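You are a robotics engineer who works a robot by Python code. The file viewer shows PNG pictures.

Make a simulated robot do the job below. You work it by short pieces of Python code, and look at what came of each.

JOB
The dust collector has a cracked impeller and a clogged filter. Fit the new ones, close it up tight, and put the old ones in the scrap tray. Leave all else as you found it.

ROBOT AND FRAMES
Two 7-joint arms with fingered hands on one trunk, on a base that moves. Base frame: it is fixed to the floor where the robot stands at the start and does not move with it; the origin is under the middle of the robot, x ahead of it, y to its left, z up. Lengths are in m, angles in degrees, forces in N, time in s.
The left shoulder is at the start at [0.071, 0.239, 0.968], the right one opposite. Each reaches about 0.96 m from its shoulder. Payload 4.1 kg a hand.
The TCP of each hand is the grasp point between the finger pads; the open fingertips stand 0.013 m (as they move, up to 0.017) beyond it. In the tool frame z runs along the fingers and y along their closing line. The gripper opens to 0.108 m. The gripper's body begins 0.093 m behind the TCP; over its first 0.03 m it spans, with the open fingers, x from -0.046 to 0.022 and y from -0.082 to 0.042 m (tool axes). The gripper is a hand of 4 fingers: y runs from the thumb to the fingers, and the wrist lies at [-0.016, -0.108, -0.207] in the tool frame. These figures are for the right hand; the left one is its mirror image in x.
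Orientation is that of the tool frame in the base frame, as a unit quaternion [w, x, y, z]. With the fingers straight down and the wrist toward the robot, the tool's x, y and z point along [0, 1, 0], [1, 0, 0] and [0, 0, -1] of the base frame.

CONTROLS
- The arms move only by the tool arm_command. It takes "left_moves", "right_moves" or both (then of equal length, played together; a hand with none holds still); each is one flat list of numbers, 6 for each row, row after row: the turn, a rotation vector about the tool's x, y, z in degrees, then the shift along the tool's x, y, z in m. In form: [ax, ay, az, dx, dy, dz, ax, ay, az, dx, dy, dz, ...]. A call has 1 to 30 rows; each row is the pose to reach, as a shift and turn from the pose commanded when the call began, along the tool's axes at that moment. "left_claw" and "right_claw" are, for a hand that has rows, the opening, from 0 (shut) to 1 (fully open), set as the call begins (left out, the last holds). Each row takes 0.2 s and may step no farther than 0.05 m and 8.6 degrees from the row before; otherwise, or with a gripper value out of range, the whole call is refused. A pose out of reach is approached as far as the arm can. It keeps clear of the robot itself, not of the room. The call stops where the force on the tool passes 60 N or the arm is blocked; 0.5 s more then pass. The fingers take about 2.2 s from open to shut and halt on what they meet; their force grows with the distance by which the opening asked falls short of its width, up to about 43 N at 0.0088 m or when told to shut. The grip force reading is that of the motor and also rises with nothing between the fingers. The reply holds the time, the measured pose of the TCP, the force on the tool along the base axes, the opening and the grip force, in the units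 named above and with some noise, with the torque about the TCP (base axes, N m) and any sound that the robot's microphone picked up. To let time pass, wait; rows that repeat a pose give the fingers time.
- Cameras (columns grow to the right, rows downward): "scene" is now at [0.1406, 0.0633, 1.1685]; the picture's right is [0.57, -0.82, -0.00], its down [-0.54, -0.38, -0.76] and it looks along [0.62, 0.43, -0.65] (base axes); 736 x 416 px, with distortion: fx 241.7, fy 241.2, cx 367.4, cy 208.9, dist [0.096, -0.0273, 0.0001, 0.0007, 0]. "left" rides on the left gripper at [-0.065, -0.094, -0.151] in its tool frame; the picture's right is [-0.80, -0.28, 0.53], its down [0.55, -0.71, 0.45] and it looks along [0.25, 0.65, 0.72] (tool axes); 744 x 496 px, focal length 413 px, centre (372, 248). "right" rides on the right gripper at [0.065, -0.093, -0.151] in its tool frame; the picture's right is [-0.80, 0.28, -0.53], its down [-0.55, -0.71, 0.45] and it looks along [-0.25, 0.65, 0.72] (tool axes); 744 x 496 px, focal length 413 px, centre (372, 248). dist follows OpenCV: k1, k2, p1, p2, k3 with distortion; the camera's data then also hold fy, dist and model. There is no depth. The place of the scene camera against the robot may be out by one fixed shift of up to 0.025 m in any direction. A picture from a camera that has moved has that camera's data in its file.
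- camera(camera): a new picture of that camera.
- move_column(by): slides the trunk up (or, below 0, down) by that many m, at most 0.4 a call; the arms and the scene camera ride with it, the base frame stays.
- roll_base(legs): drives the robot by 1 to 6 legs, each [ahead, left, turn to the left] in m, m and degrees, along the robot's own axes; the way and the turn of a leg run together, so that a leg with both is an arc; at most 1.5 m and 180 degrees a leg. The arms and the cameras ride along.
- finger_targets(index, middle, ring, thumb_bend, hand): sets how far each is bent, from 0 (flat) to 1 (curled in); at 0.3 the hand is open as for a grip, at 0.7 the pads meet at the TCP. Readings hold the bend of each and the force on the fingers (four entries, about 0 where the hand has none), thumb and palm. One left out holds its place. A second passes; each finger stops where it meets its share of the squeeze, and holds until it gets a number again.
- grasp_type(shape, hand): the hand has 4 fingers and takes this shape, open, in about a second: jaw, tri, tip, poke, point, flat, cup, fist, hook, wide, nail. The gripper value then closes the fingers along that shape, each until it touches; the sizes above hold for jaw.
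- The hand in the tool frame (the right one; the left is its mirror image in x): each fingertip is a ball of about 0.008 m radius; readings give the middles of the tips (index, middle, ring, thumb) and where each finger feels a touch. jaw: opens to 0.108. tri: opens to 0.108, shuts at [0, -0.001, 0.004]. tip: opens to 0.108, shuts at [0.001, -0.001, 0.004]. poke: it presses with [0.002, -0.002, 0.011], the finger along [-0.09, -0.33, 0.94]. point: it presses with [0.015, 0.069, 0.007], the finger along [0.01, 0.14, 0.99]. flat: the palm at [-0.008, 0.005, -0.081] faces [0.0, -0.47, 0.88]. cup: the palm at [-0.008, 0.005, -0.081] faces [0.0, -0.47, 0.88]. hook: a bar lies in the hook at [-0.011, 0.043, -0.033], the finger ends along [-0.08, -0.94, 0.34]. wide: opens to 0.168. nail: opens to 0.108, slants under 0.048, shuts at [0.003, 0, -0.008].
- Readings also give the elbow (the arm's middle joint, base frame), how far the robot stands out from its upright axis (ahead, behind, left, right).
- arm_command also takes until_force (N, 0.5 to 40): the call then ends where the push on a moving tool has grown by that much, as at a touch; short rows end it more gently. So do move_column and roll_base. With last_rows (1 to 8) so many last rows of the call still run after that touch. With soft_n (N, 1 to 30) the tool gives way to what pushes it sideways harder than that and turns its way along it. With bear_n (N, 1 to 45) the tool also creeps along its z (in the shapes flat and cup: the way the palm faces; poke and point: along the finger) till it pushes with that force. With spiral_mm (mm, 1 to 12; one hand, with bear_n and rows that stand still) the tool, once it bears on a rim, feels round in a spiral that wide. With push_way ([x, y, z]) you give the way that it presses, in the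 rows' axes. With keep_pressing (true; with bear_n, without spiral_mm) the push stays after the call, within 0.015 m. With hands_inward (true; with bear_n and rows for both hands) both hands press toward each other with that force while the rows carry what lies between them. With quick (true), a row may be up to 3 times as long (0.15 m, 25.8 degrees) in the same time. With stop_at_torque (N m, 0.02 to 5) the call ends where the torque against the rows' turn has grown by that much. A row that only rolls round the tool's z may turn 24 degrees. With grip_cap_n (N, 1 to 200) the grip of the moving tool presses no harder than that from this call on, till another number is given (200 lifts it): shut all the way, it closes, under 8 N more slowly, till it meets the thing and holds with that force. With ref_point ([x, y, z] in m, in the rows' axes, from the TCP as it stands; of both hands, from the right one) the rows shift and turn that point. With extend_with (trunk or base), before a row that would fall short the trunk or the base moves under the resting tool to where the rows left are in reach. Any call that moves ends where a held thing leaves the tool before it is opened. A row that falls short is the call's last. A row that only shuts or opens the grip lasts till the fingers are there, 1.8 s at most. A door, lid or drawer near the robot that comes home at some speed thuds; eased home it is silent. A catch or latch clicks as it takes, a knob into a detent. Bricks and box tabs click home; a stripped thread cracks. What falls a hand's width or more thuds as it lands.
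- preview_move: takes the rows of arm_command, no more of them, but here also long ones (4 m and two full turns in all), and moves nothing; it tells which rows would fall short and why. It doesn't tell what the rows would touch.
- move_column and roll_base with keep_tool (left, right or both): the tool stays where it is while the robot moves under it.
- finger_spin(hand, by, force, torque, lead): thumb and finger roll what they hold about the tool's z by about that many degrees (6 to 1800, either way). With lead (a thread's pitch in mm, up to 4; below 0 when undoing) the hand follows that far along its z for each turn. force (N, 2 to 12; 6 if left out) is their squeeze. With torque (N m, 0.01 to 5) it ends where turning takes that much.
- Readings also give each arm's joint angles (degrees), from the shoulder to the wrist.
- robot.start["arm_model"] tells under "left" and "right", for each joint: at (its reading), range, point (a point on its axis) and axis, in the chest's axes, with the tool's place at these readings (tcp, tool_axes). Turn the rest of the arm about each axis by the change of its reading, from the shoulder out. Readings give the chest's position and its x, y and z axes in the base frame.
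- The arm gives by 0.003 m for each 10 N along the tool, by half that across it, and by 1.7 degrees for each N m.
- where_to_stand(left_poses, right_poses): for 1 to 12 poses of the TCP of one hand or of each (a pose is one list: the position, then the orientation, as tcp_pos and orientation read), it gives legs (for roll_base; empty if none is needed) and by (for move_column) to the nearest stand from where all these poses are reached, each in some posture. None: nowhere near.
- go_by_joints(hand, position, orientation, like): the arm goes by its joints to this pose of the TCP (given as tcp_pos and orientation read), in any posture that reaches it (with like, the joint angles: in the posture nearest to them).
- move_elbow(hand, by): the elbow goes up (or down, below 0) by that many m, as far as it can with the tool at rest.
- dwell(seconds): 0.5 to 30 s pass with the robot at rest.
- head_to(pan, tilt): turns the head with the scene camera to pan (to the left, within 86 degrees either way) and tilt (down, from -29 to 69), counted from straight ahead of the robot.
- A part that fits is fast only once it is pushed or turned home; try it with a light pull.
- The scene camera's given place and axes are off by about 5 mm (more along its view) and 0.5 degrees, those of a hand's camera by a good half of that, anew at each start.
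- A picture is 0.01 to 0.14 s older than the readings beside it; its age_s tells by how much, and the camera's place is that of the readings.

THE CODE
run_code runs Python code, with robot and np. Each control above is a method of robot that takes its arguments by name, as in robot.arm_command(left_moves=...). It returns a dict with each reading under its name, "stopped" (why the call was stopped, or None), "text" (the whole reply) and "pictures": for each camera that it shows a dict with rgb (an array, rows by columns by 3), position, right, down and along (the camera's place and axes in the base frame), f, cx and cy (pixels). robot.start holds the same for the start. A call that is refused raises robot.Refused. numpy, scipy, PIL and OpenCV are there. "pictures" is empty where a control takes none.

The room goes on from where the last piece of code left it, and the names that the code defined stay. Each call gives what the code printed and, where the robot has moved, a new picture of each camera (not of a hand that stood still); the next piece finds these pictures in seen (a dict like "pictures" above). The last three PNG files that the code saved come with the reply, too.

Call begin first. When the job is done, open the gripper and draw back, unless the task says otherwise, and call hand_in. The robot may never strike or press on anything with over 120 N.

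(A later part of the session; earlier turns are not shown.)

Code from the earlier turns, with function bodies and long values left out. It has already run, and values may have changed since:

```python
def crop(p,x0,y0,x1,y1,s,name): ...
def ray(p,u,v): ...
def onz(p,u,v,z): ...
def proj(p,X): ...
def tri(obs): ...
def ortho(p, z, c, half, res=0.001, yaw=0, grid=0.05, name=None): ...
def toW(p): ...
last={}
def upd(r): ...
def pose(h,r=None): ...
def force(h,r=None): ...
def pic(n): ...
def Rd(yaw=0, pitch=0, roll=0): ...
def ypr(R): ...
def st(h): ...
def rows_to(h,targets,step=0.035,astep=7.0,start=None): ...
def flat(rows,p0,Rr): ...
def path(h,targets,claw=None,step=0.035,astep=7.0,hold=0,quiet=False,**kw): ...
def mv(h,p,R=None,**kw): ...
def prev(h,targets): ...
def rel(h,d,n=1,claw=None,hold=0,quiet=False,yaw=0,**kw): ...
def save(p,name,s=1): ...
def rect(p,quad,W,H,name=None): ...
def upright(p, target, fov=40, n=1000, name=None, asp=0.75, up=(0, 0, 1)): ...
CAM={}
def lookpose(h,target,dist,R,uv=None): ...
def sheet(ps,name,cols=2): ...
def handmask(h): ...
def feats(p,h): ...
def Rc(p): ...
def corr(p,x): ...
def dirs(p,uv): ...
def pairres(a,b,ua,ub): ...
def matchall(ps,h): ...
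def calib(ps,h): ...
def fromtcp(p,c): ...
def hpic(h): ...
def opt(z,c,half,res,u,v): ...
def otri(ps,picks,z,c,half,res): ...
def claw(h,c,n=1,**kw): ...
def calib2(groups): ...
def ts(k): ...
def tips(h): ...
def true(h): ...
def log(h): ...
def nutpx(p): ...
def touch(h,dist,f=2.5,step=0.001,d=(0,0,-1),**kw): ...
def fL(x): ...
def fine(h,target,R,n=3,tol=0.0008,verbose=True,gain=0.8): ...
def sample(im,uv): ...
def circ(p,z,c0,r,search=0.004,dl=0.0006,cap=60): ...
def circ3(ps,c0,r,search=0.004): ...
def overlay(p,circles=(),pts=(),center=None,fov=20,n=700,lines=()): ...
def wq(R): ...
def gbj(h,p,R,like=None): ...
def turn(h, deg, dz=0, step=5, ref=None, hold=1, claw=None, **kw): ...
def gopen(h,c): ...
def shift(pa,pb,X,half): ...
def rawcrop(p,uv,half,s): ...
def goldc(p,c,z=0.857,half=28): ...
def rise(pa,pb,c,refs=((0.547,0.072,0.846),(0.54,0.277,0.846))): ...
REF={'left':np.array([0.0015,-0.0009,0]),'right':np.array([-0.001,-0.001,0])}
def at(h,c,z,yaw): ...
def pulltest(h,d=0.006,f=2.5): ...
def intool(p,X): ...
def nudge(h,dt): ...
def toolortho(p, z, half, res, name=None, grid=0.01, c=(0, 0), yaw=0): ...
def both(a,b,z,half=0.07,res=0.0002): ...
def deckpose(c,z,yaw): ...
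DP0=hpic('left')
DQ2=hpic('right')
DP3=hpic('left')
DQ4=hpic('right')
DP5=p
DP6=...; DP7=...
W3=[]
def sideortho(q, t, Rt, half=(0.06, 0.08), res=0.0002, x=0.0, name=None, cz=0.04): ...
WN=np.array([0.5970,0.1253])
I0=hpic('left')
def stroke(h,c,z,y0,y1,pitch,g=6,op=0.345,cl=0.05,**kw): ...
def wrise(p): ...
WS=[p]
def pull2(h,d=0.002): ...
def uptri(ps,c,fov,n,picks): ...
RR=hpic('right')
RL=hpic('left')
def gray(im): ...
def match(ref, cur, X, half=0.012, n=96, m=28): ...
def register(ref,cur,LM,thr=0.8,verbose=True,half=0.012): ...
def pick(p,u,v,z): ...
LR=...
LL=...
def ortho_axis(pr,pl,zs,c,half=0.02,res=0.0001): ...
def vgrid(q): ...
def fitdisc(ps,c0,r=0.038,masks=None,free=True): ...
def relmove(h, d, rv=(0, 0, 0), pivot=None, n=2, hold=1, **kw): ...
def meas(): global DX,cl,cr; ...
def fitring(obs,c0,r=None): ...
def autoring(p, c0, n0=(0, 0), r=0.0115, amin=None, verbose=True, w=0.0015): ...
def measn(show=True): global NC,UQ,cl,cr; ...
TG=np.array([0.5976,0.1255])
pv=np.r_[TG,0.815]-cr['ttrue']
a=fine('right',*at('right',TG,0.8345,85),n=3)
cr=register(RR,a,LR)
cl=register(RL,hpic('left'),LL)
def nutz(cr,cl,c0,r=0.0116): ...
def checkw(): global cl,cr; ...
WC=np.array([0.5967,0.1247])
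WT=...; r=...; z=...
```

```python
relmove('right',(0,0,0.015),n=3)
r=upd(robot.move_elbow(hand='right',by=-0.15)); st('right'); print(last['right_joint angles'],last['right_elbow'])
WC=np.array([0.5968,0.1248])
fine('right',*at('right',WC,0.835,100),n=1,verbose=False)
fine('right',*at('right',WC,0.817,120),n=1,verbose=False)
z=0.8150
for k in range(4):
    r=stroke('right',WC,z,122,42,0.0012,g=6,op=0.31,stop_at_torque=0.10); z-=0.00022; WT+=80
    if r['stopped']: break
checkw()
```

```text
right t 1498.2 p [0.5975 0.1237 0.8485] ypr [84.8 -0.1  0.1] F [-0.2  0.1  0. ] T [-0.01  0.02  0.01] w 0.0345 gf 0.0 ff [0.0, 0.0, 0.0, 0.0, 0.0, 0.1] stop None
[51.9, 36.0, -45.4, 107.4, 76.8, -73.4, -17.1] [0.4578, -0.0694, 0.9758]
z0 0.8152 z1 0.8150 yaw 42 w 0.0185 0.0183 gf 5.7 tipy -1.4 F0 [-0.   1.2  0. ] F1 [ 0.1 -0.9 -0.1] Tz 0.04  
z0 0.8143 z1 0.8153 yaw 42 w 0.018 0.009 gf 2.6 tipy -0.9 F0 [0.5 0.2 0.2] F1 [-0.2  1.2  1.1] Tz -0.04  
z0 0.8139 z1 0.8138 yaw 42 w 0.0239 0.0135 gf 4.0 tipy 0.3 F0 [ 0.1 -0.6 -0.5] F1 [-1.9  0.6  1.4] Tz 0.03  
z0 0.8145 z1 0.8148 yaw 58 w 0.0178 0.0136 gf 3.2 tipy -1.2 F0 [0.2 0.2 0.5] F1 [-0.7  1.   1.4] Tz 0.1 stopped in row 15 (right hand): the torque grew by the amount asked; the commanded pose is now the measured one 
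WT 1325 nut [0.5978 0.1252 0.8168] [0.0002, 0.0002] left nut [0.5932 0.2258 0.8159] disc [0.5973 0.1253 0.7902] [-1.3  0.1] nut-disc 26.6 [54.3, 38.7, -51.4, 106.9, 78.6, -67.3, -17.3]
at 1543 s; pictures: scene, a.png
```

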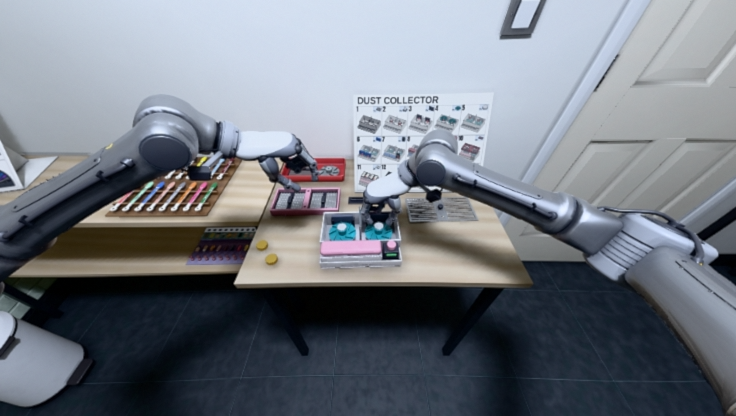

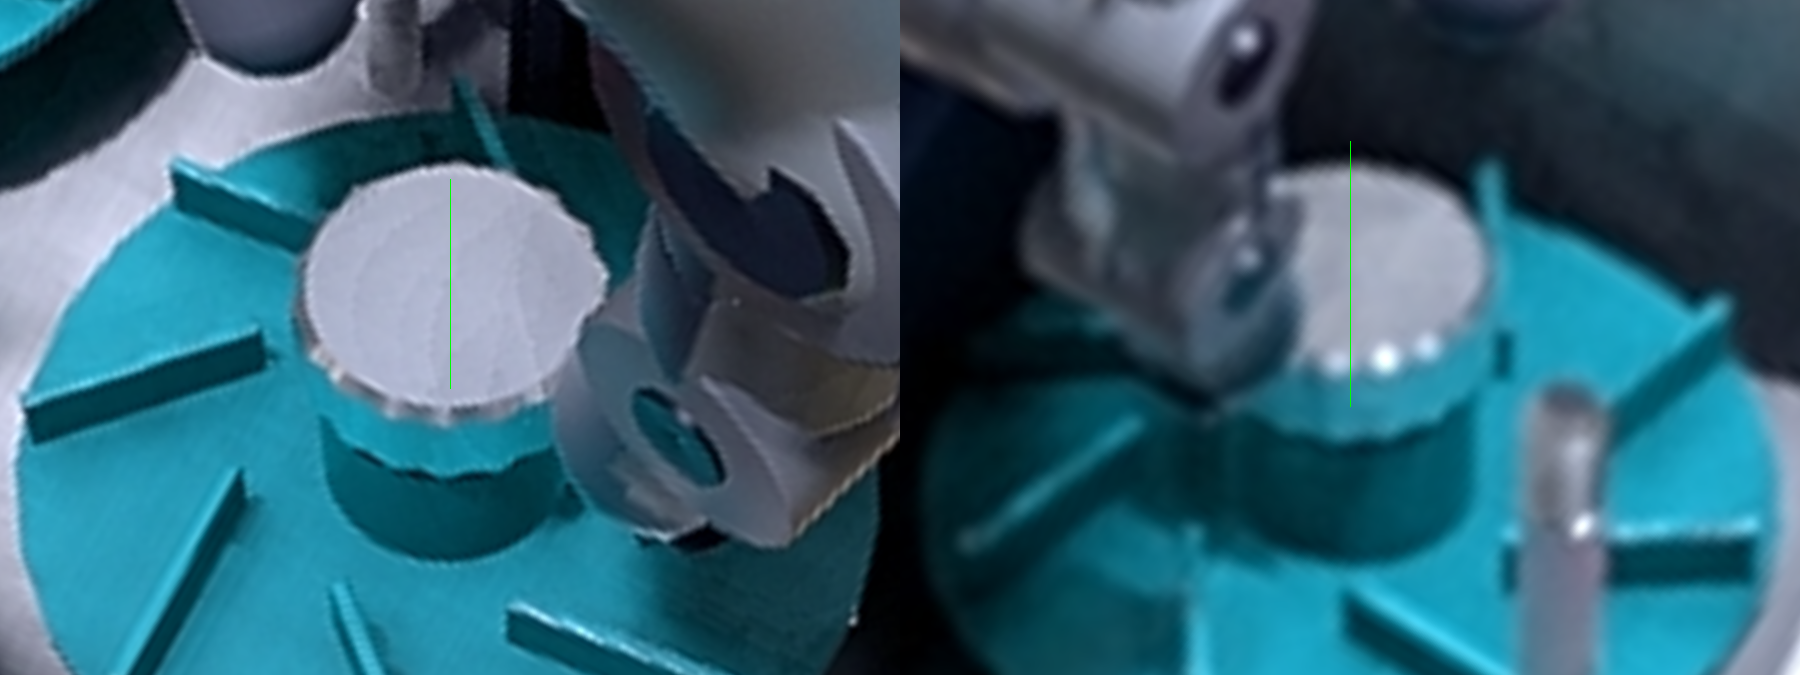

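```python
WC=np.array([0.5972,0.1250])
fine('right',*at('right',WC,0.822,100),n=1,verbose=False)
fine('right',*at('right',WC,0.8135,100),n=3)
def tz(h,s=1.0):
    o=[]
    for i in range(3):
        r=upd(robot.dwell(seconds=0.5)); o.append(r[h+'_torque'][2])
    return round(float(np.mean(o)),3),round(float(np.std(o)),3)
print('free',tz('right'))
claw('right',0.05,n=2,grip_cap_n=10); print('grip',tz('right'),last['right_grip_width'],last['right_finger forces'],last['right_touch'])
SN=[hpic('right')]
for k in range(4):
    r=turn('right',-6,step=1.5,ref=REF['right'],hold=1,stop_at_torque=0.14)
    T=tz('right'); SN.append(hpic('right'))
    print(k,ypr(SN[-1]['Rtrue']).round(1),T,force('right').round(1),last['right_grip_width'],last['right_finger forces'],r['stopped'],r.get('sound'))
    if r['stopped'] or T[0]>0.12: break
sheet([ortho(q,0.8165,WC,0.022,0.0001,grid=0) for q in SN],'a.png',cols=3)
```

```text
right true [0.5965 0.1251 0.812 ] err mm [0.1 0.2 1.5] ypr [99.9 -0.1 -0. ] F [0.3 0.3 0.6] it 3
free (0.0, 0.008)
grip (0.003, 0.012) 0.0223 [8.2, 0.0, 0.1, 0.1, 8.2, 0.0] [[0.0009, 0.011, 0.0038], None, None, [0.0009, -0.012, 0.0026]]
0 [94.2  0.   0. ] (0.067, 0.017) [ 0.4 -0.1 -0.2] 0.0208 [8.4, 0.0, 0.0, 0.1, 8.4, 0.0] None None
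1 [88.2  0.2 -0.2] (0.13, 0.022) [-0.3 -1.3 -0.3] 0.0203 [8.0, 0.1, 0.0, 0.0, 9.1, 0.0] None None
at 1557 s; pictures: scene, right, a.png
```

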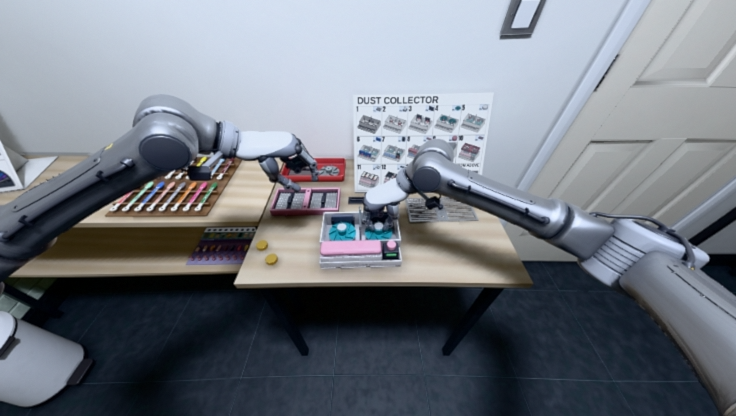

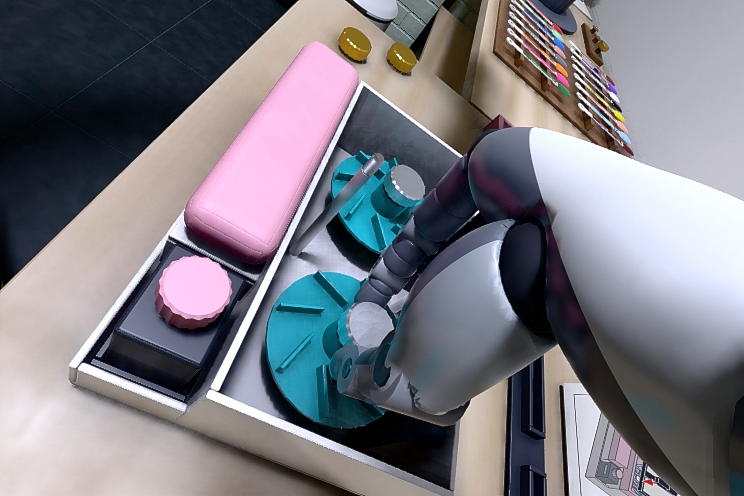

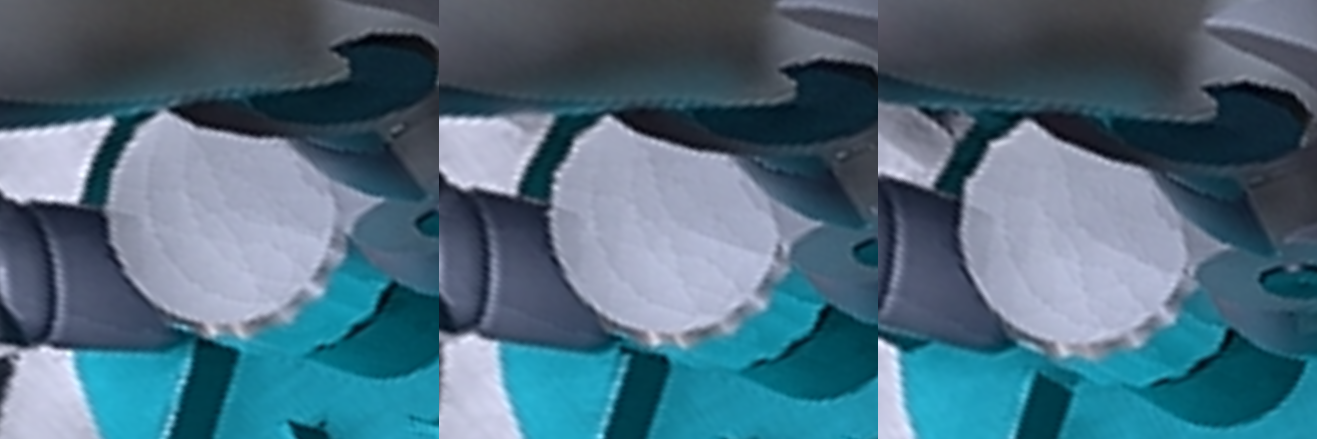

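```python
gopen('right',0.31); st('right')
z=0.815; checkw()
for k,v in list(globals().items()):
    vs=v if isinstance(v,list) else [v]
    if len(vs) and all(isinstance(q,dict) and 'rgb' in q and 'ttrue' in q for q in vs):
        print(k,len(vs),vs[0].get('hand'),vs[0]['ttrue'].round(3),ypr(vs[0]['Rtrue']).round(0))
```

```text
right t 1558.4 p [0.5961 0.1282 0.8126] ypr [88.1  0.3 -0.2] F [-0.1 -0.2  0.9] T [0.04 0.02 0.03] w 0.0337 gf 0.1 ff [0.0, 0.1, 0.0, 0.0, 0.0, 0.0] stop None
WT 1325 nut [0.5972 0.1253 0.8171] [0.0005, 0.0005] left nut [0.5932 0.2256 0.8158] disc [0.5968 0.1251 0.7904] [-1.5  0.7] nut-disc 26.7 [54.6, 38.3, -51.5, 106.4, 78.6, -67.7, -16.9]
q 1 right [0.598 0.125 0.834] [85.  0. -0.]
RI0 1 right [ 0.558 -0.13   0.999] [ 5. -0.  0.]
VL 6 left [0.633 0.243 0.966] [-40. -15.   0.]
VLC 6 left [0.633 0.243 0.966] [-40. -15.   0.]
Q0 1 right [0.489 0.065 0.991] [30. 25. -0.]
Q1 1 right [0.49  0.064 0.991] [30. 25. -0.]
W1 3 right [0.587 0.09  0.936] [25. 10.  0.]
a 1 right [0.598 0.126 0.836] [85. -0.  0.]
b 1 right [ 0.552 -0.15   0.774] [60. -0.  0.]
Q2 1 right [0.488 0.063 0.992] [30. 25. -0.]
QS 14 right [0.488 0.063 0.992] [30. 25. -0.]
QF 1 right [0.49  0.064 0.991] [30. 25. -0.]
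GP0 1 right [0.597 0.173 0.861] [ 2.  0. -0.]
GP1 1 right [0.597 0.174 0.879] [ 2. -0. -0.]
GP2 1 right [ 0.718 -0.076  0.777] [2. 0. 0.]
W2 3 right [0.59  0.092 0.931] [25.  9.  0.]
VT 4 left [0.759 0.45  0.865] [-45. -10.  -0.]
FP0 1 left [0.594 0.228 0.834] [-88.  -0.  -0.]
FP1 1 left [0.595 0.226 0.856] [-88.   0.  -0.]
VD 3 left [0.666 0.269 0.894] [-40. -25.  -0.]
NP0 1 left [0.703 0.4   0.769] [-81.  -0.   0.]
NP1 1 left [0.705 0.399 0.793] [-81.  -0.   0.]
DP0 1 left [0.597 0.168 0.837] [ 2. -0. -0.]
DP1 1 left [0.597 0.167 0.847] [ 2.  0. -0.]
DP2 1 left [0.597 0.167 0.86 ] [2. 0. 0.]
DQ2 1 right [0.547 0.004 1.   ] [40. 20.  0.]
DP3 1 left [0.597 0.167 0.874] [2. 0. 0.]
DQ3 1 right [0.547 0.004 1.   ] [40. 20.  0.]
DP4 1 left [0.597 0.166 0.893] [ 2.  0. -0.]
DQ4 1 right [0.547 0.004 1.   ] [40. 20.  0.]
DP5 1 left [0.743 0.344 0.781] [ 2. -0.  1.]
DP6 1 left [0.742 0.343 0.779] [2. 0. 0.]
DP7 1 left [0.742 0.345 0.829] [2. 0. 0.]
W3 3 right [0.61  0.065 0.913] [25. -0.  0.]
I0 1 left [0.589 0.307 0.99 ] [-65.  20.  -0.]
I1 1 left [0.589 0.307 0.99 ] [-65.  20.  -0.]
WS 18 right [0.599 0.124 0.816] [130.  -0.  -0.]
q2 1 left [0.589 0.307 0.99 ] [-65.  20.  -0.]
WT0 1 right [ 0.549 -0.151  0.804] [70.  0. -0.]
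VI 4 right [ 0.612 -0.123  0.837] [ 40. -15.  -0.]
OP0 1 left [0.597 0.126 0.807] [-64.   0.   0.]
OQ0 1 right [ 0.547 -0.041  0.949] [35. 20.  0.]
VM 2 right [0.661 0.096 0.881] [ 55. -15.   0.]
RR 1 right [0.597 0.125 0.834] [85.  0.  0.]
RL 1 left [0.595 0.296 0.968] [-65.  20.  -0.]
p0 1 right [ 0.57  -0.041  0.855] [82. -0. -0.]
p1 1 right [ 0.629 -0.029  0.848] [ 37. -10.   0.]
NI0 1 right [0.598 0.019 0.786] [45.  0. -0.]
NI1 1 right [0.596 0.019 0.805] [45.  0. -0.]
IP0 1 right [0.595 0.02  0.778] [54. -0. -0.]
IP1 1 right [0.596 0.02  0.79 ] [54. -0. -0.]
IP2 1 right [0.595 0.099 0.899] [85. -0. -0.]
IQ2 1 left [0.595 0.295 0.967] [-65.  20.  -0.]
IP3 1 right [0.598 0.127 0.835] [85. -0.  0.]
IQ3 1 left [0.596 0.296 0.967] [-65.  20.  -0.]
cr 1 right [0.598 0.127 0.834] [85. -0.  1.]
cl 1 left [0.595 0.296 0.968] [-65.  20.  -0.]
PR1 1 right [0.597 0.126 0.834] [85.  0.  0.]
RR2 1 right [0.598 0.126 0.834] [85.  0.  0.]
RL2 1 left [0.595 0.296 0.968] [-65.  20.  -0.]
WA 1 right [ 0.547 -0.152  0.853] [60. -0. -0.]
WB 1 right [ 0.549 -0.15   0.8  ] [60. -0.  0.]
WN0 1 right [ 0.552 -0.15   0.774] [60. -0.  0.]
WN1 1 right [ 0.55  -0.149  0.788] [60. -0.  0.]
SN 3 right [0.597 0.125 0.812] [100.  -0.   0.]
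at 1561 s; pictures: scene, right, a.png
```

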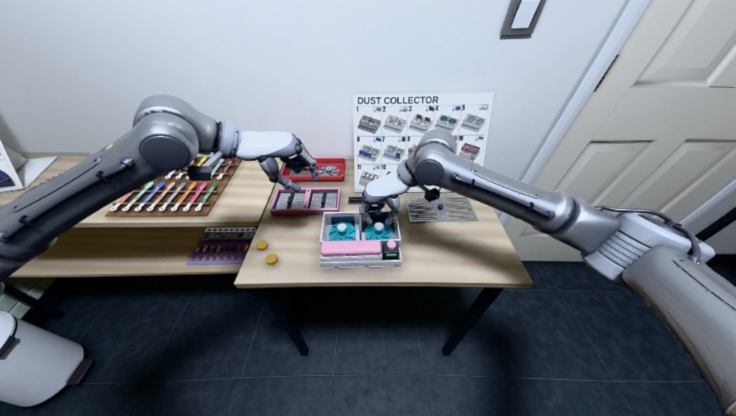

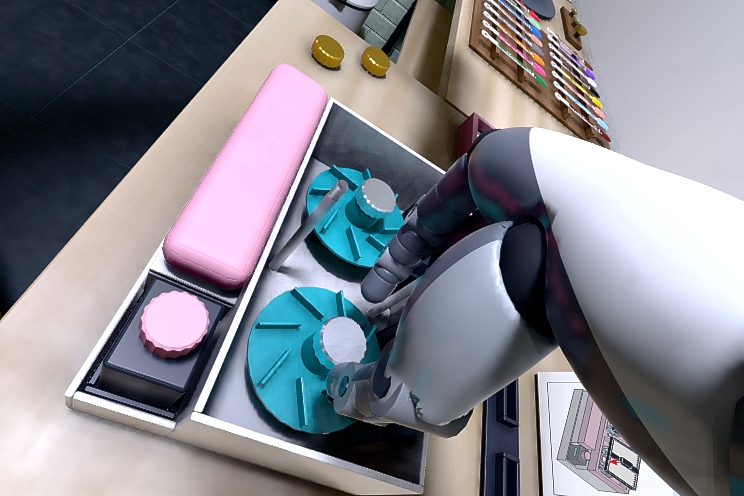

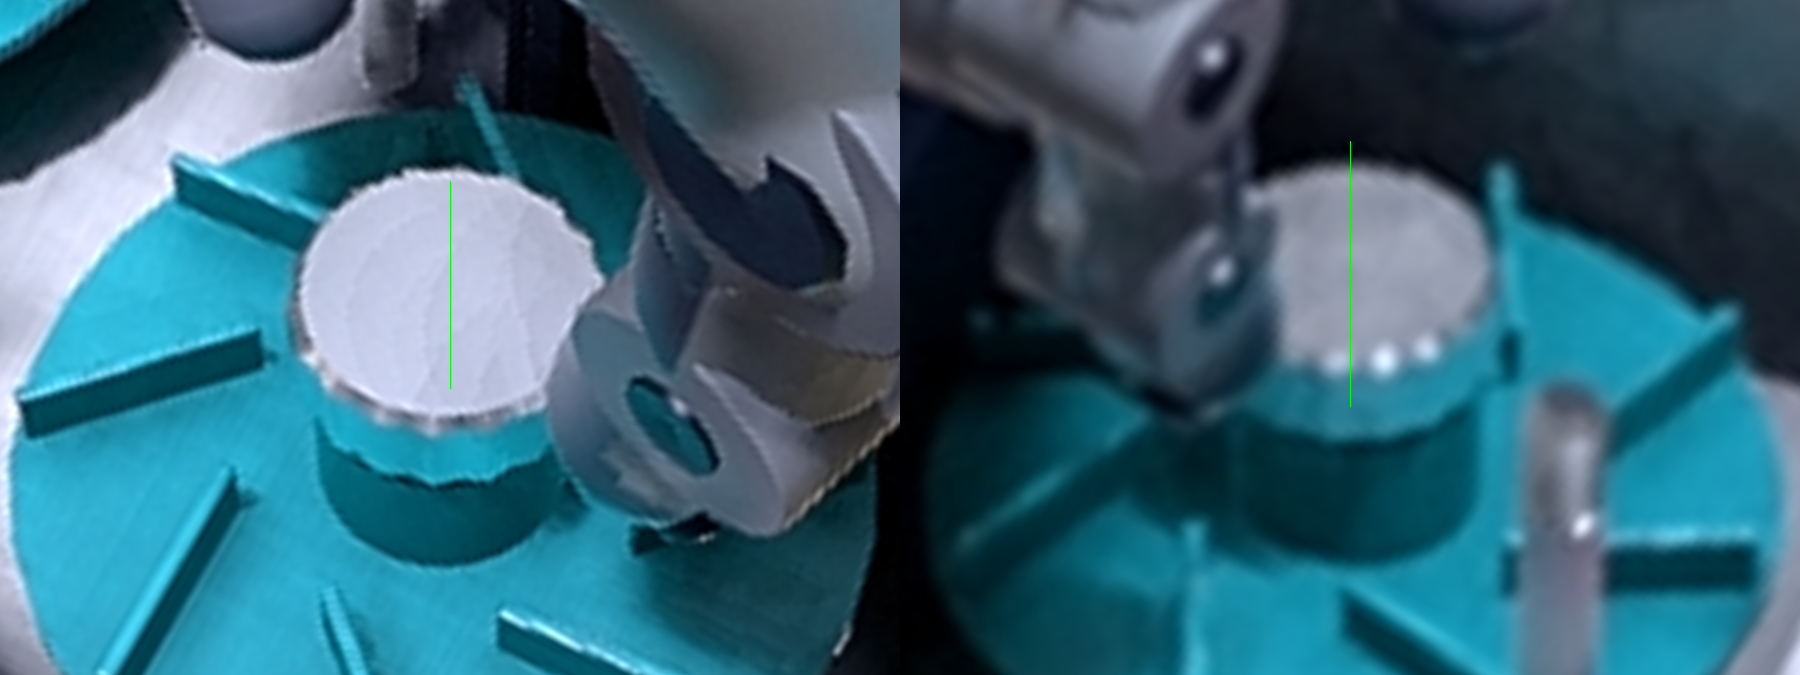

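```python
for q in W3: print(q['ttrue'],ypr(q['Rtrue']).round(1))
relmove('right',(0,0,0.07),n=6)
mv('left',I0['ttrue'],I0['Rtrue'],step=0.015); fine('left',I0['ttrue'],I0['Rtrue'],n=2)
NW3=[]
for q in W3:
    mv('right',q['ttrue'],q['Rtrue'],step=0.02,astep=6,quiet=True); NW3.append(fine('right',q['ttrue'],q['Rtrue'],n=2))
NI=hpic('left')
LM=LR+LL
NW3r=[register(q,n,LM) for q,n in zip(W3,NW3)]; NIr=register(I0,NI,LM)
C=np.r_[WC,0.805]
def uview(p,C,half=0.022,n=440):
    d=np.linalg.norm(C-p['position']); return upright(p,C,2*np.degrees(np.arctan(half/d)),n,asp=1)['rgb']
sheet([uview(p,C) for p in W3+[I0]+NW3r+[NIr]],'a.png',cols=4)
```

```text
[0.6103 0.0653 0.9131] [24.9 -0.   0. ]
[0.6388 0.0792 0.8947] [ 20.2 -22.1   0.1]
[0.548  0.0809 0.9061] [-35.3 -11.6  -0. ]
left t 1563.6 p [0.588  0.304  0.9905] ypr [-64.9  19.8   0. ] F [ 1.   0.5 -0.4] T [-0.02  0.04  0.03] w 0.029 gf 0.1 ff [0.0, 0.0, 0.1, 0.0, 0.0, 0.0] stop None
left true [0.5894 0.3076 0.9909] err mm [-0.7 -0.8 -0.7] ypr [-64.9  19.9  -0. ] F [-0.6 -0.2 -0.2] it 2
right true [0.611  0.065  0.9135] err mm [-0.6  0.3 -0.3] ypr [24.7  0.2 -0.3] F [ 0.7 -0.5  0. ] it 2
right true [0.6387 0.0797 0.8934] err mm [ 0.1 -0.6  1.2] ypr [ 19.7 -22.2   0.3] F [-0.1  0.  -0.3] it 2
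right true [0.5481 0.0805 0.906 ] err mm [-0.1  0.4  0.1] ypr [-35.2 -11.7  -0.3] F [-0.8  0.8 -0.2] it 2
reg n 15 dp [-1.1  1.2 -0.2] dr [-0.03  0.09  0.02] res [0.1, 0.1, 0.3, 0.5, 0.2, 0.2, 0.3, 0.1, 0.1, 0.0, 0.3, 0.2, 0.2, 0.2, 1.5]
reg n 16 dp [-0.6  0.1  0.8] dr [ 0.09 -0.09  0.07] res [0.0, 0.3, 0.1, 0.3, 0.2, 0.1, 0.2, 0.1, 0.1, 0.2, 0.2, 0.2, 0.4, 0.1, 0.1, 3.7]
reg n 11 dp [-0.4  0.9  0.7] dr [-0.12 -0.06  0.  ] res [0.1, 0.4, 1.3, 0.1, 0.4, 0.3, 0.1, 0.1, 0.2, 0.1, 1.0]
reg n 16 dp [-0.7  0.  -0.9] dr [ 0.02 -0.05  0.01] res [0.1, 0.5, 4.9, 0.1, 0.3, 0.2, 0.1, 0.1, 0.0, 0.7, 0.3, 0.2, 0.1, 0.5, 0.3, 1.5]
at 1574 s; pictures: scene, right, left, a.png
```

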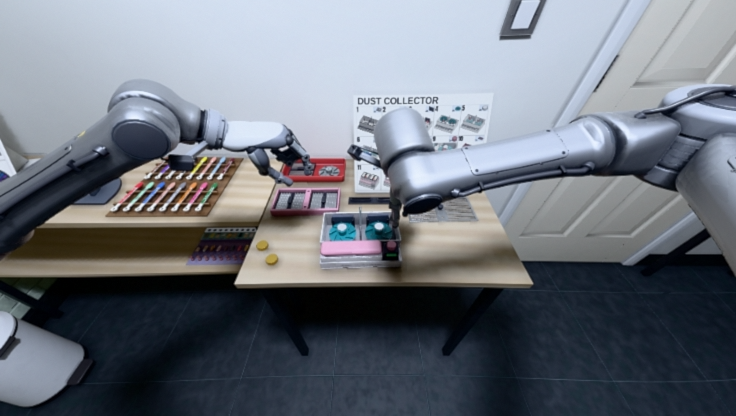

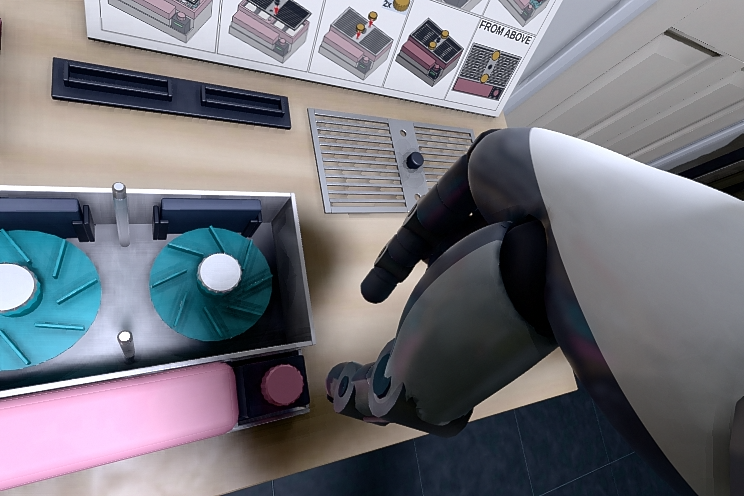

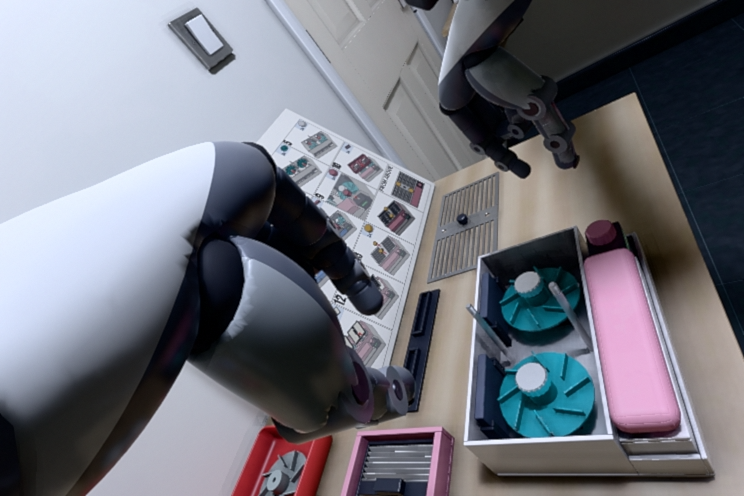

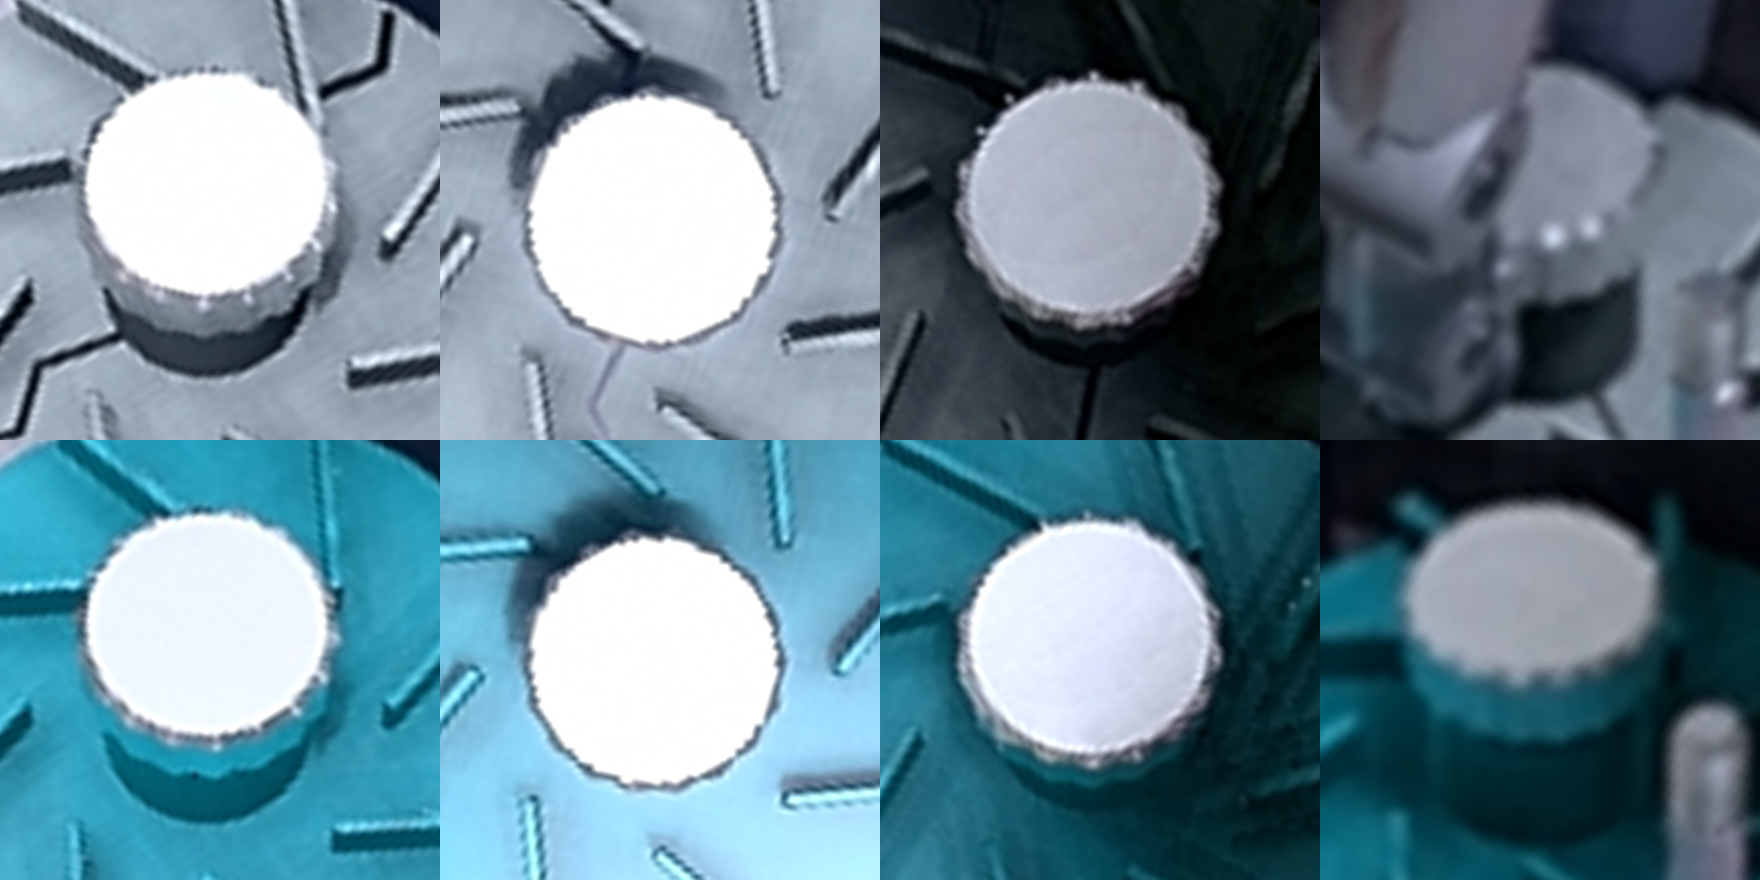

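```python
print(WN)
for i,q in enumerate(WS):
    try:
        w=wrise(q); print(i,q.get('hand'),q['ttrue'].round(4),ypr(q['Rtrue']).round(0),w[0],w[1][:2].round(4),w[2][:2].round(4))
    except Exception as e: print(i,e)
sheet([uview(q,C,0.024,300) for q in WS],'a.png',cols=6)
```

```text
[0.597  0.1253]
0 right [0.599  0.1239 0.8157] [130.  -0.  -0.] -0.57 [0.5992 0.1264] [0.5978 0.1267]
1 right [0.5979 0.1238 0.8151] [132.  -1.  -0.] -2.14 [0.5981 0.1272] [0.596  0.1286]
2 right [0.5981 0.1227 0.813 ] [132.  -0.   0.] -2.91 [0.5984 0.1253] [0.5975 0.1274]
3 right [0.5957 0.1242 0.8146] [132.  -0.   0.] -2.75 [0.5964 0.127 ] [0.5949 0.1289]
4 right [0.5953 0.1247 0.8141] [132.   0.  -0.] -2.52 [0.5958 0.1263] [0.5947 0.1281]
5 right [0.5963 0.1243 0.8141] [132.  -0.   0.] -2.45 [0.5972 0.1262] [0.596  0.1279]
6 right [0.596  0.1243 0.8143] [132.  -0.   0.] -1.56 [0.5965 0.127 ] [0.5944 0.1279]
7 right [0.5964 0.1253 0.8142] [132.  -1.   0.] -1.55 [0.597  0.1278] [0.5956 0.1288]
8 right [0.5971 0.1252 0.8146] [132.  -1.  -0.] -1.45 [0.5978 0.1275] [0.5967 0.1284]
9 right [0.5962 0.1246 0.8152] [128.  -0.   0.] -0.74 [0.597  0.1278] [0.596  0.1283]
10 right [0.5963 0.1254 0.8155] [128.  -0.  -0.] -0.9 [0.5975 0.1287] [0.5952 0.1293]
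11 right [0.5965 0.1246 0.8186] [128.  -0.  -0.] -0.53 [0.5973 0.1273] [0.5961 0.1277]
12 right [0.597  0.1242 0.8149] [128.  -1.  -0.] 1.46 [0.5973 0.1283] [0.596  0.1271]
13 right [0.5961 0.1242 0.8158] [128.  -0.  -0.] 0.97 [0.597  0.1283] [0.5953 0.1274]
14 right [0.5954 0.1235 0.8159] [128.  -0.   0.] -0.13 [0.5967 0.1278] [0.595  0.1278]
15 right [0.5968 0.1252 0.8153] [128.  -0.   0.] -0.47 [0.5976 0.1276] [0.5966 0.1279]
16 right [0.596  0.1244 0.8154] [128.  -0.   0.] -0.49 [0.5965 0.1273] [0.5942 0.1276]
17 right [0.5975 0.1252 0.8163] [128.   0.   0.] 1.76 [0.5984 0.1281] [0.5966 0.1267]
at 1574 s; pictures: a.png
```

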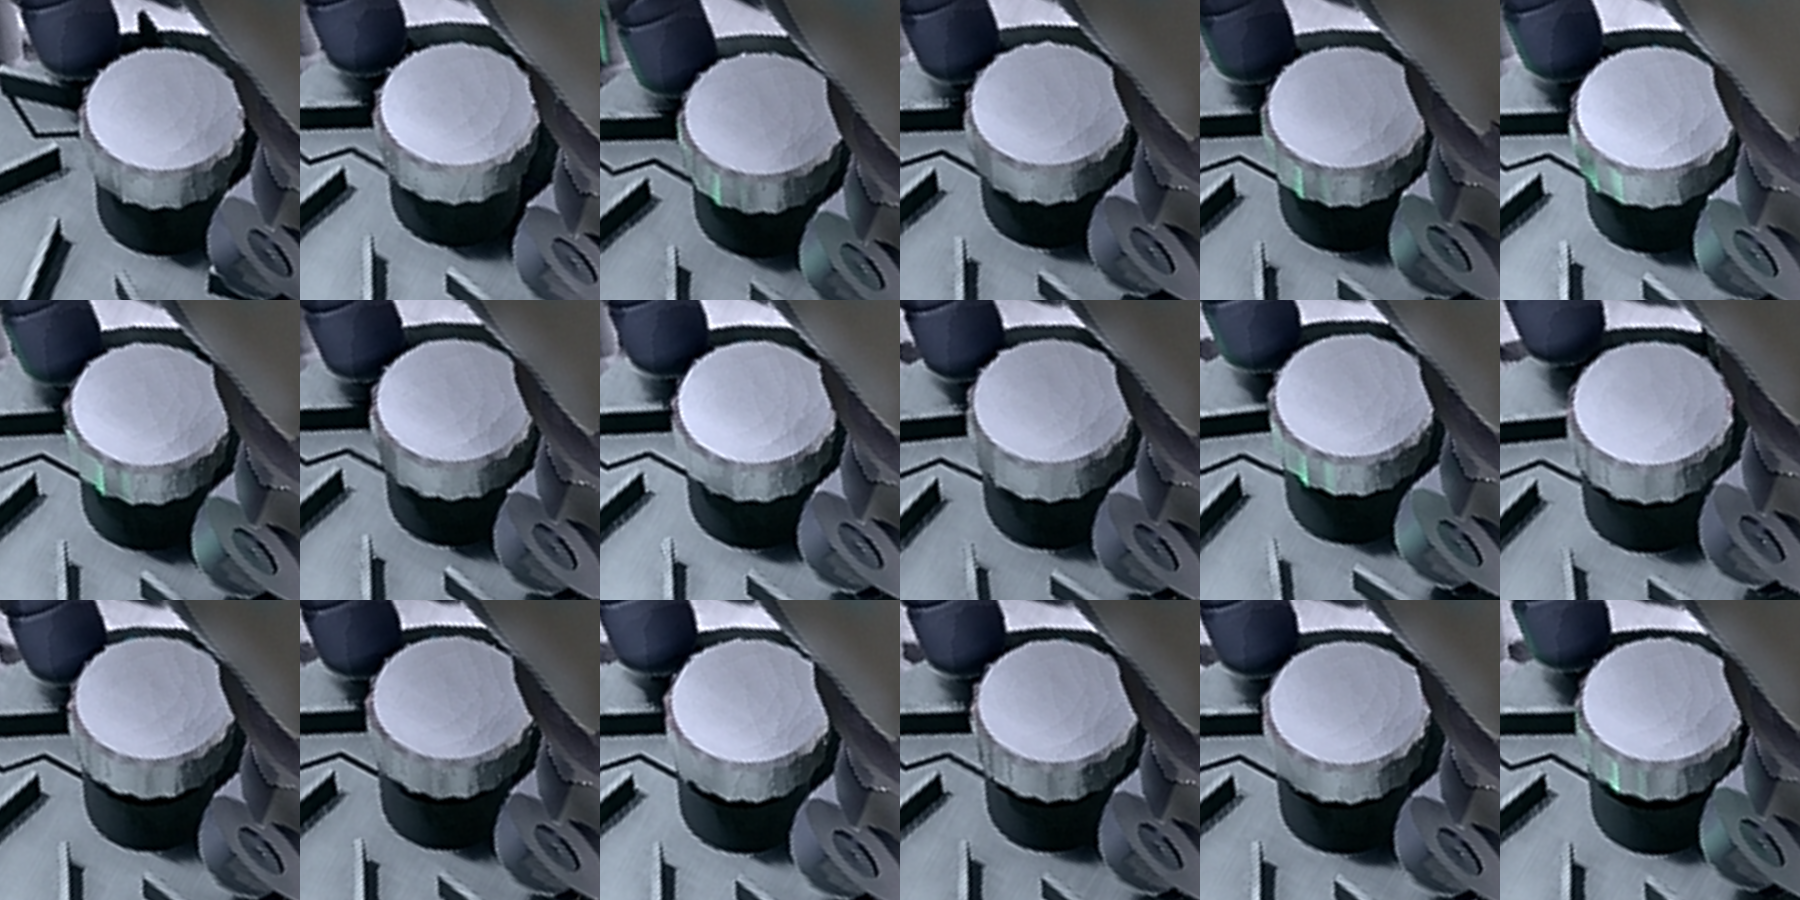

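```python
mv('left',(0.60,0.42,1.0),Rd(-60,10),step=0.025)
CR_=np.r_[0.5972,0.1251,0.805]; CL_=np.r_[0.5932,0.2257,0.805]
for R in (Rd(35,35),Rd(60,35),Rd(10,35)):
    for uv in ((200,280),(150,330)):
        t=lookpose('right',CR_,0.22,R,uv); c=t+R@CAM['right'][0]; v=c-CR_
        print(ypr(R).round(),uv,t.round(3),c.round(3),'elev',np.degrees(np.arcsin(v[2]/0.22)).round(),'az',np.degrees(np.arctan2(v[1],v[0])).round())
```

```text
left t 1576.0 p [0.5998 0.4184 1.0013] ypr [-60.   10.1   0.2] F [ 0.2  0.1 -0.4] T [0.03 0.03 0.02] w 0.029 gf 0.2 ff [0.1, 0.0, 0.0, 0.1, 0.1, 0.0] stop None
[35. 35.  0.] (200, 280) [0.615 0.049 0.841] [0.444 0.008 0.911] elev 29.0 az -142.0
[35. 35.  0.] (150, 330) [0.631 0.054 0.866] [0.461 0.013 0.936] elev 37.0 az -141.0
[60. 35.  0.] (200, 280) [0.645 0.063 0.841] [ 0.508 -0.046  0.911] elev 29.0 az -117.0
[60. 35.  0.] (150, 330) [0.658 0.075 0.866] [ 0.521 -0.034  0.936] elev 37.0 az -116.0
[10. 35.  0.] (200, 280) [0.581 0.049 0.841] [0.409 0.083 0.911] elev 29.0 az -167.0
[10. 35.  0.] (150, 330) [0.598 0.047 0.866] [0.426 0.081 0.936] elev 37.0 az -166.0
at 1576 s; pictures: scene, left
```

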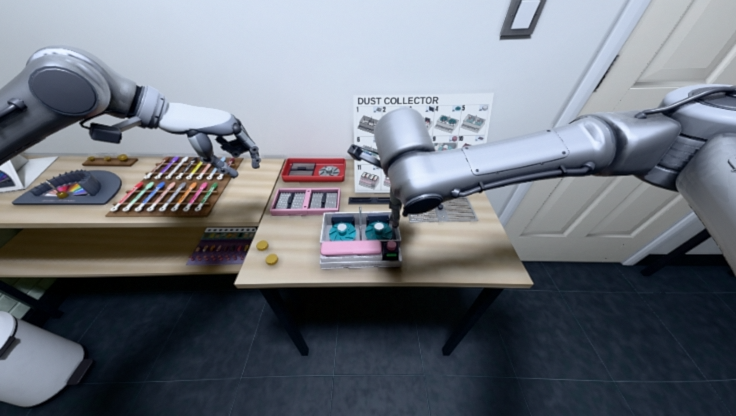

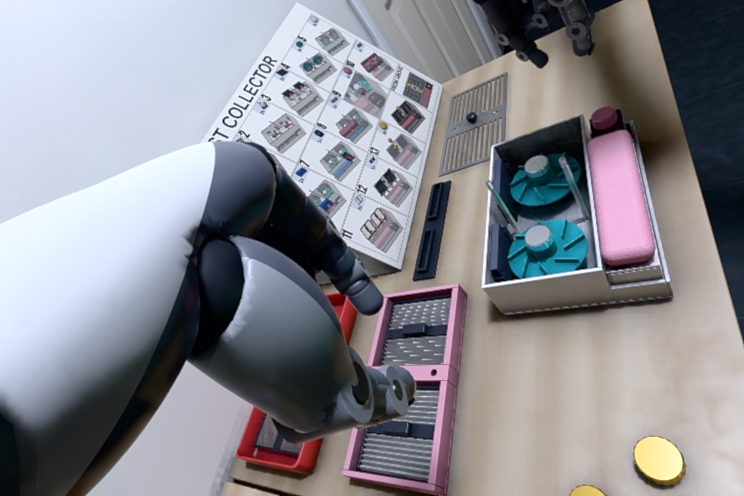

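```python
def avgpic(h,n=3):
    ps=[hpic(h) for i in range(n)]; p=ps[0]; p['rgb']=np.mean([q['rgb'] for q in ps],0).round().astype(np.uint8); return p
mv('right',(0.58,0.04,0.93),Rd(20,15),step=0.025,astep=6)
CV=[]
for R in (Rd(35,35),Rd(5,35)):
    for Cc in ((CR_,CL_) if len(CV)==0 else (CL_,CR_)):
        t=lookpose('right',Cc,0.26,R,(150,330)); mv('right',t,R,step=0.02,astep=6,quiet=True); fine('right',t,R,n=1); CV.append((Cc,avgpic('right')))
sheet([uview(p,Cc,0.022,440) for Cc,p in [CV[0],CV[1],CV[3],CV[2]]]+[uview(p,Cc,0.045,440) for Cc,p in [CV[0],CV[1],CV[3],CV[2]]],'a.png',cols=4)
```

```text
right t 1578.6 p [0.581  0.0399 0.9309] ypr [20.1 15.1 -0.3] F [ 0.4 -0.9 -0.5] T [-0.   -0.01 -0.04] w 0.0339 gf 0.0 ff [0.0, 0.1, 0.0, 0.1, 0.0, 0.0] stop None
right true [0.606  0.0339 0.89  ] err mm [0.5 0.1 0.2] ypr [34.7 35.4 -0. ] F [ 0.7  0.2 -0.5] it 1
right true [0.6015 0.1347 0.889 ] err mm [ 1.  -0.2  1.2] ypr [35.3 35.2  0.1] F [0.1 0.6 0. ] it 1
right true [0.5553 0.1417 0.8894] err mm [0.4 0.4 0.8] ypr [ 4.9 35.1 -0.2] F [-0.2  0.8  0.6] it 1
right true [0.5599 0.0417 0.8903] err mm [-0.3 -0.2 -0.1] ypr [ 4.6 35.   0.3] F [0.1 0.6 0.2] it 1
at 1588 s; pictures: scene, right, a.png
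```

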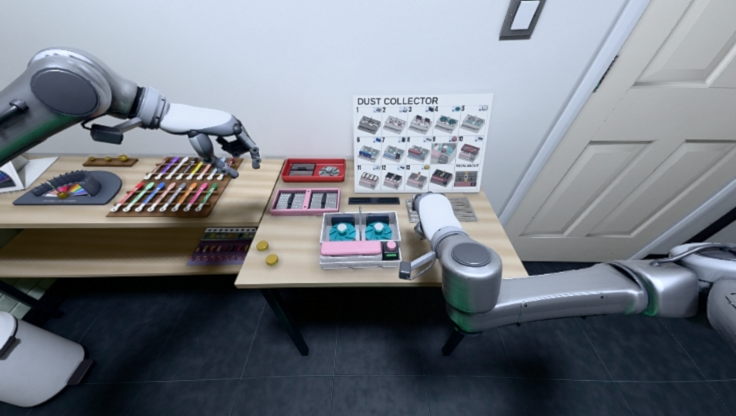

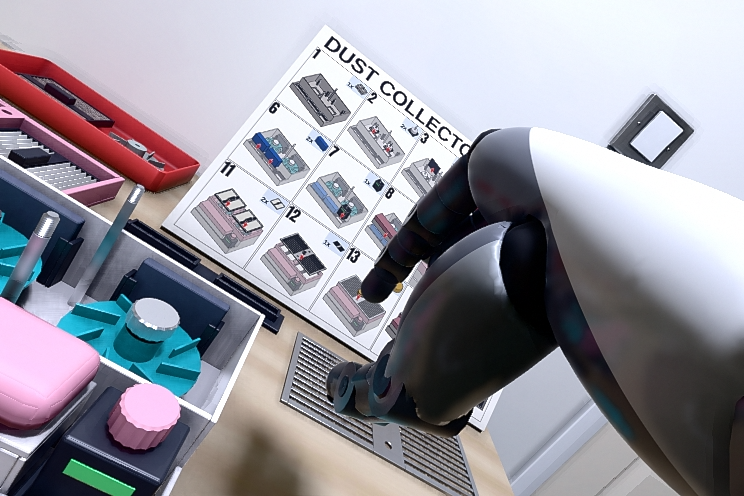

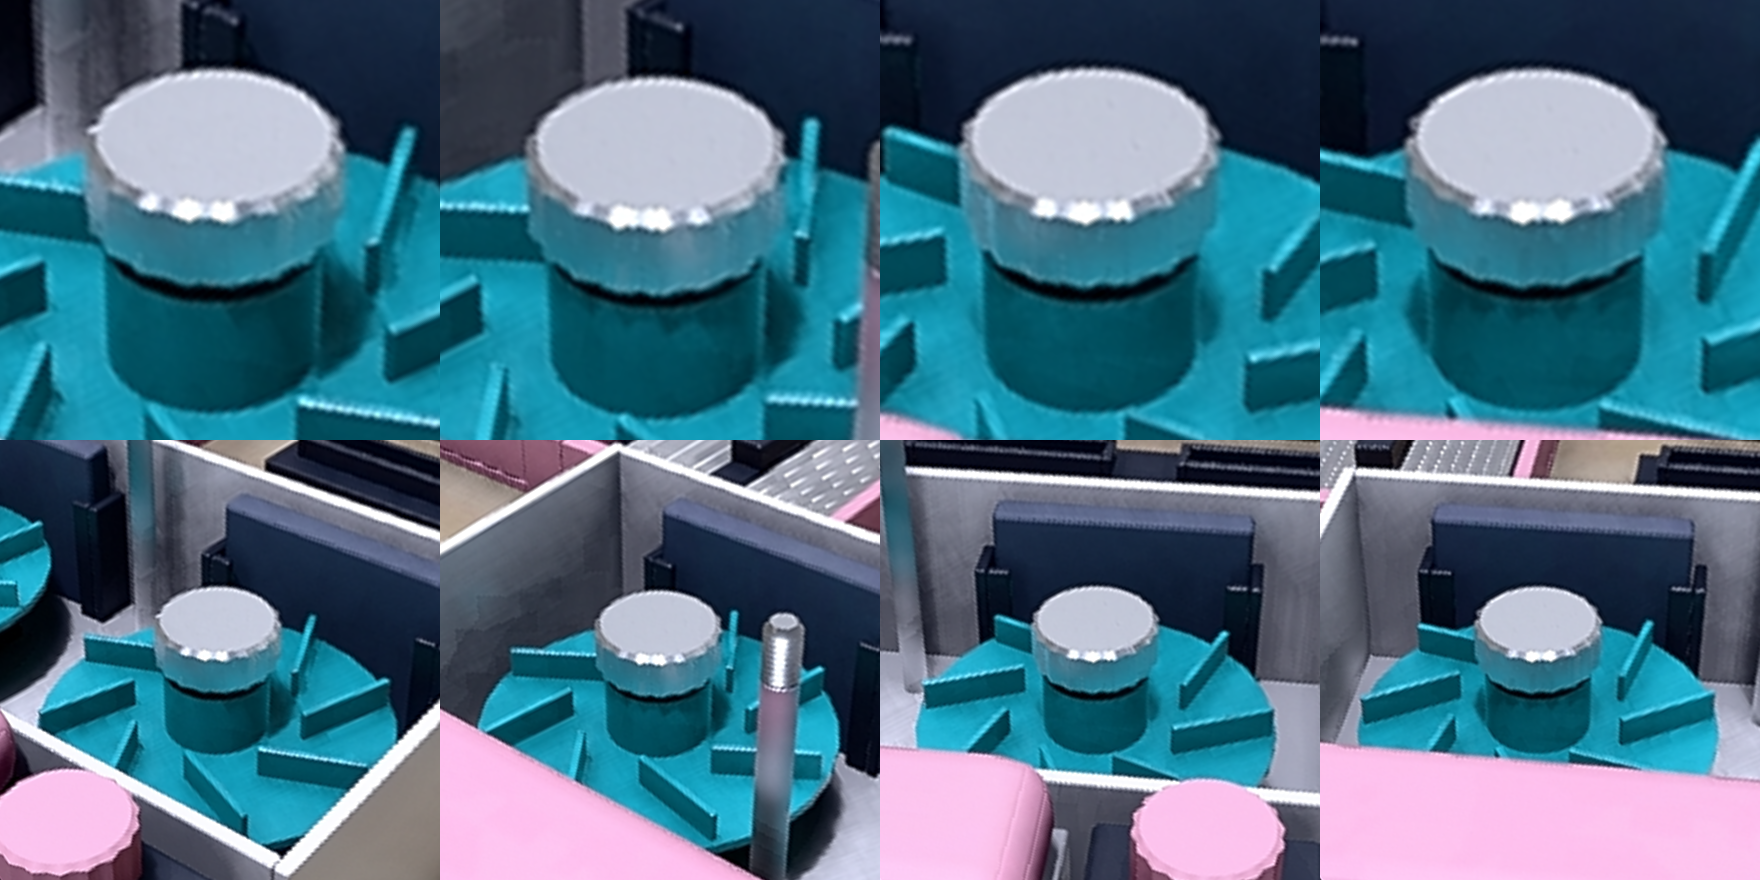

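```python
sheet([DP0,DP3,DP6,DP7,DQ2,DQ4],'a.png',cols=2)
print(DP5['ttrue'],DP6['ttrue'],DP0['ttrue'])
```

```text
[0.7434 0.3436 0.7806] [0.7415 0.3433 0.7786] [0.5975 0.1679 0.8368]
at 1588 s; pictures: a.png
```

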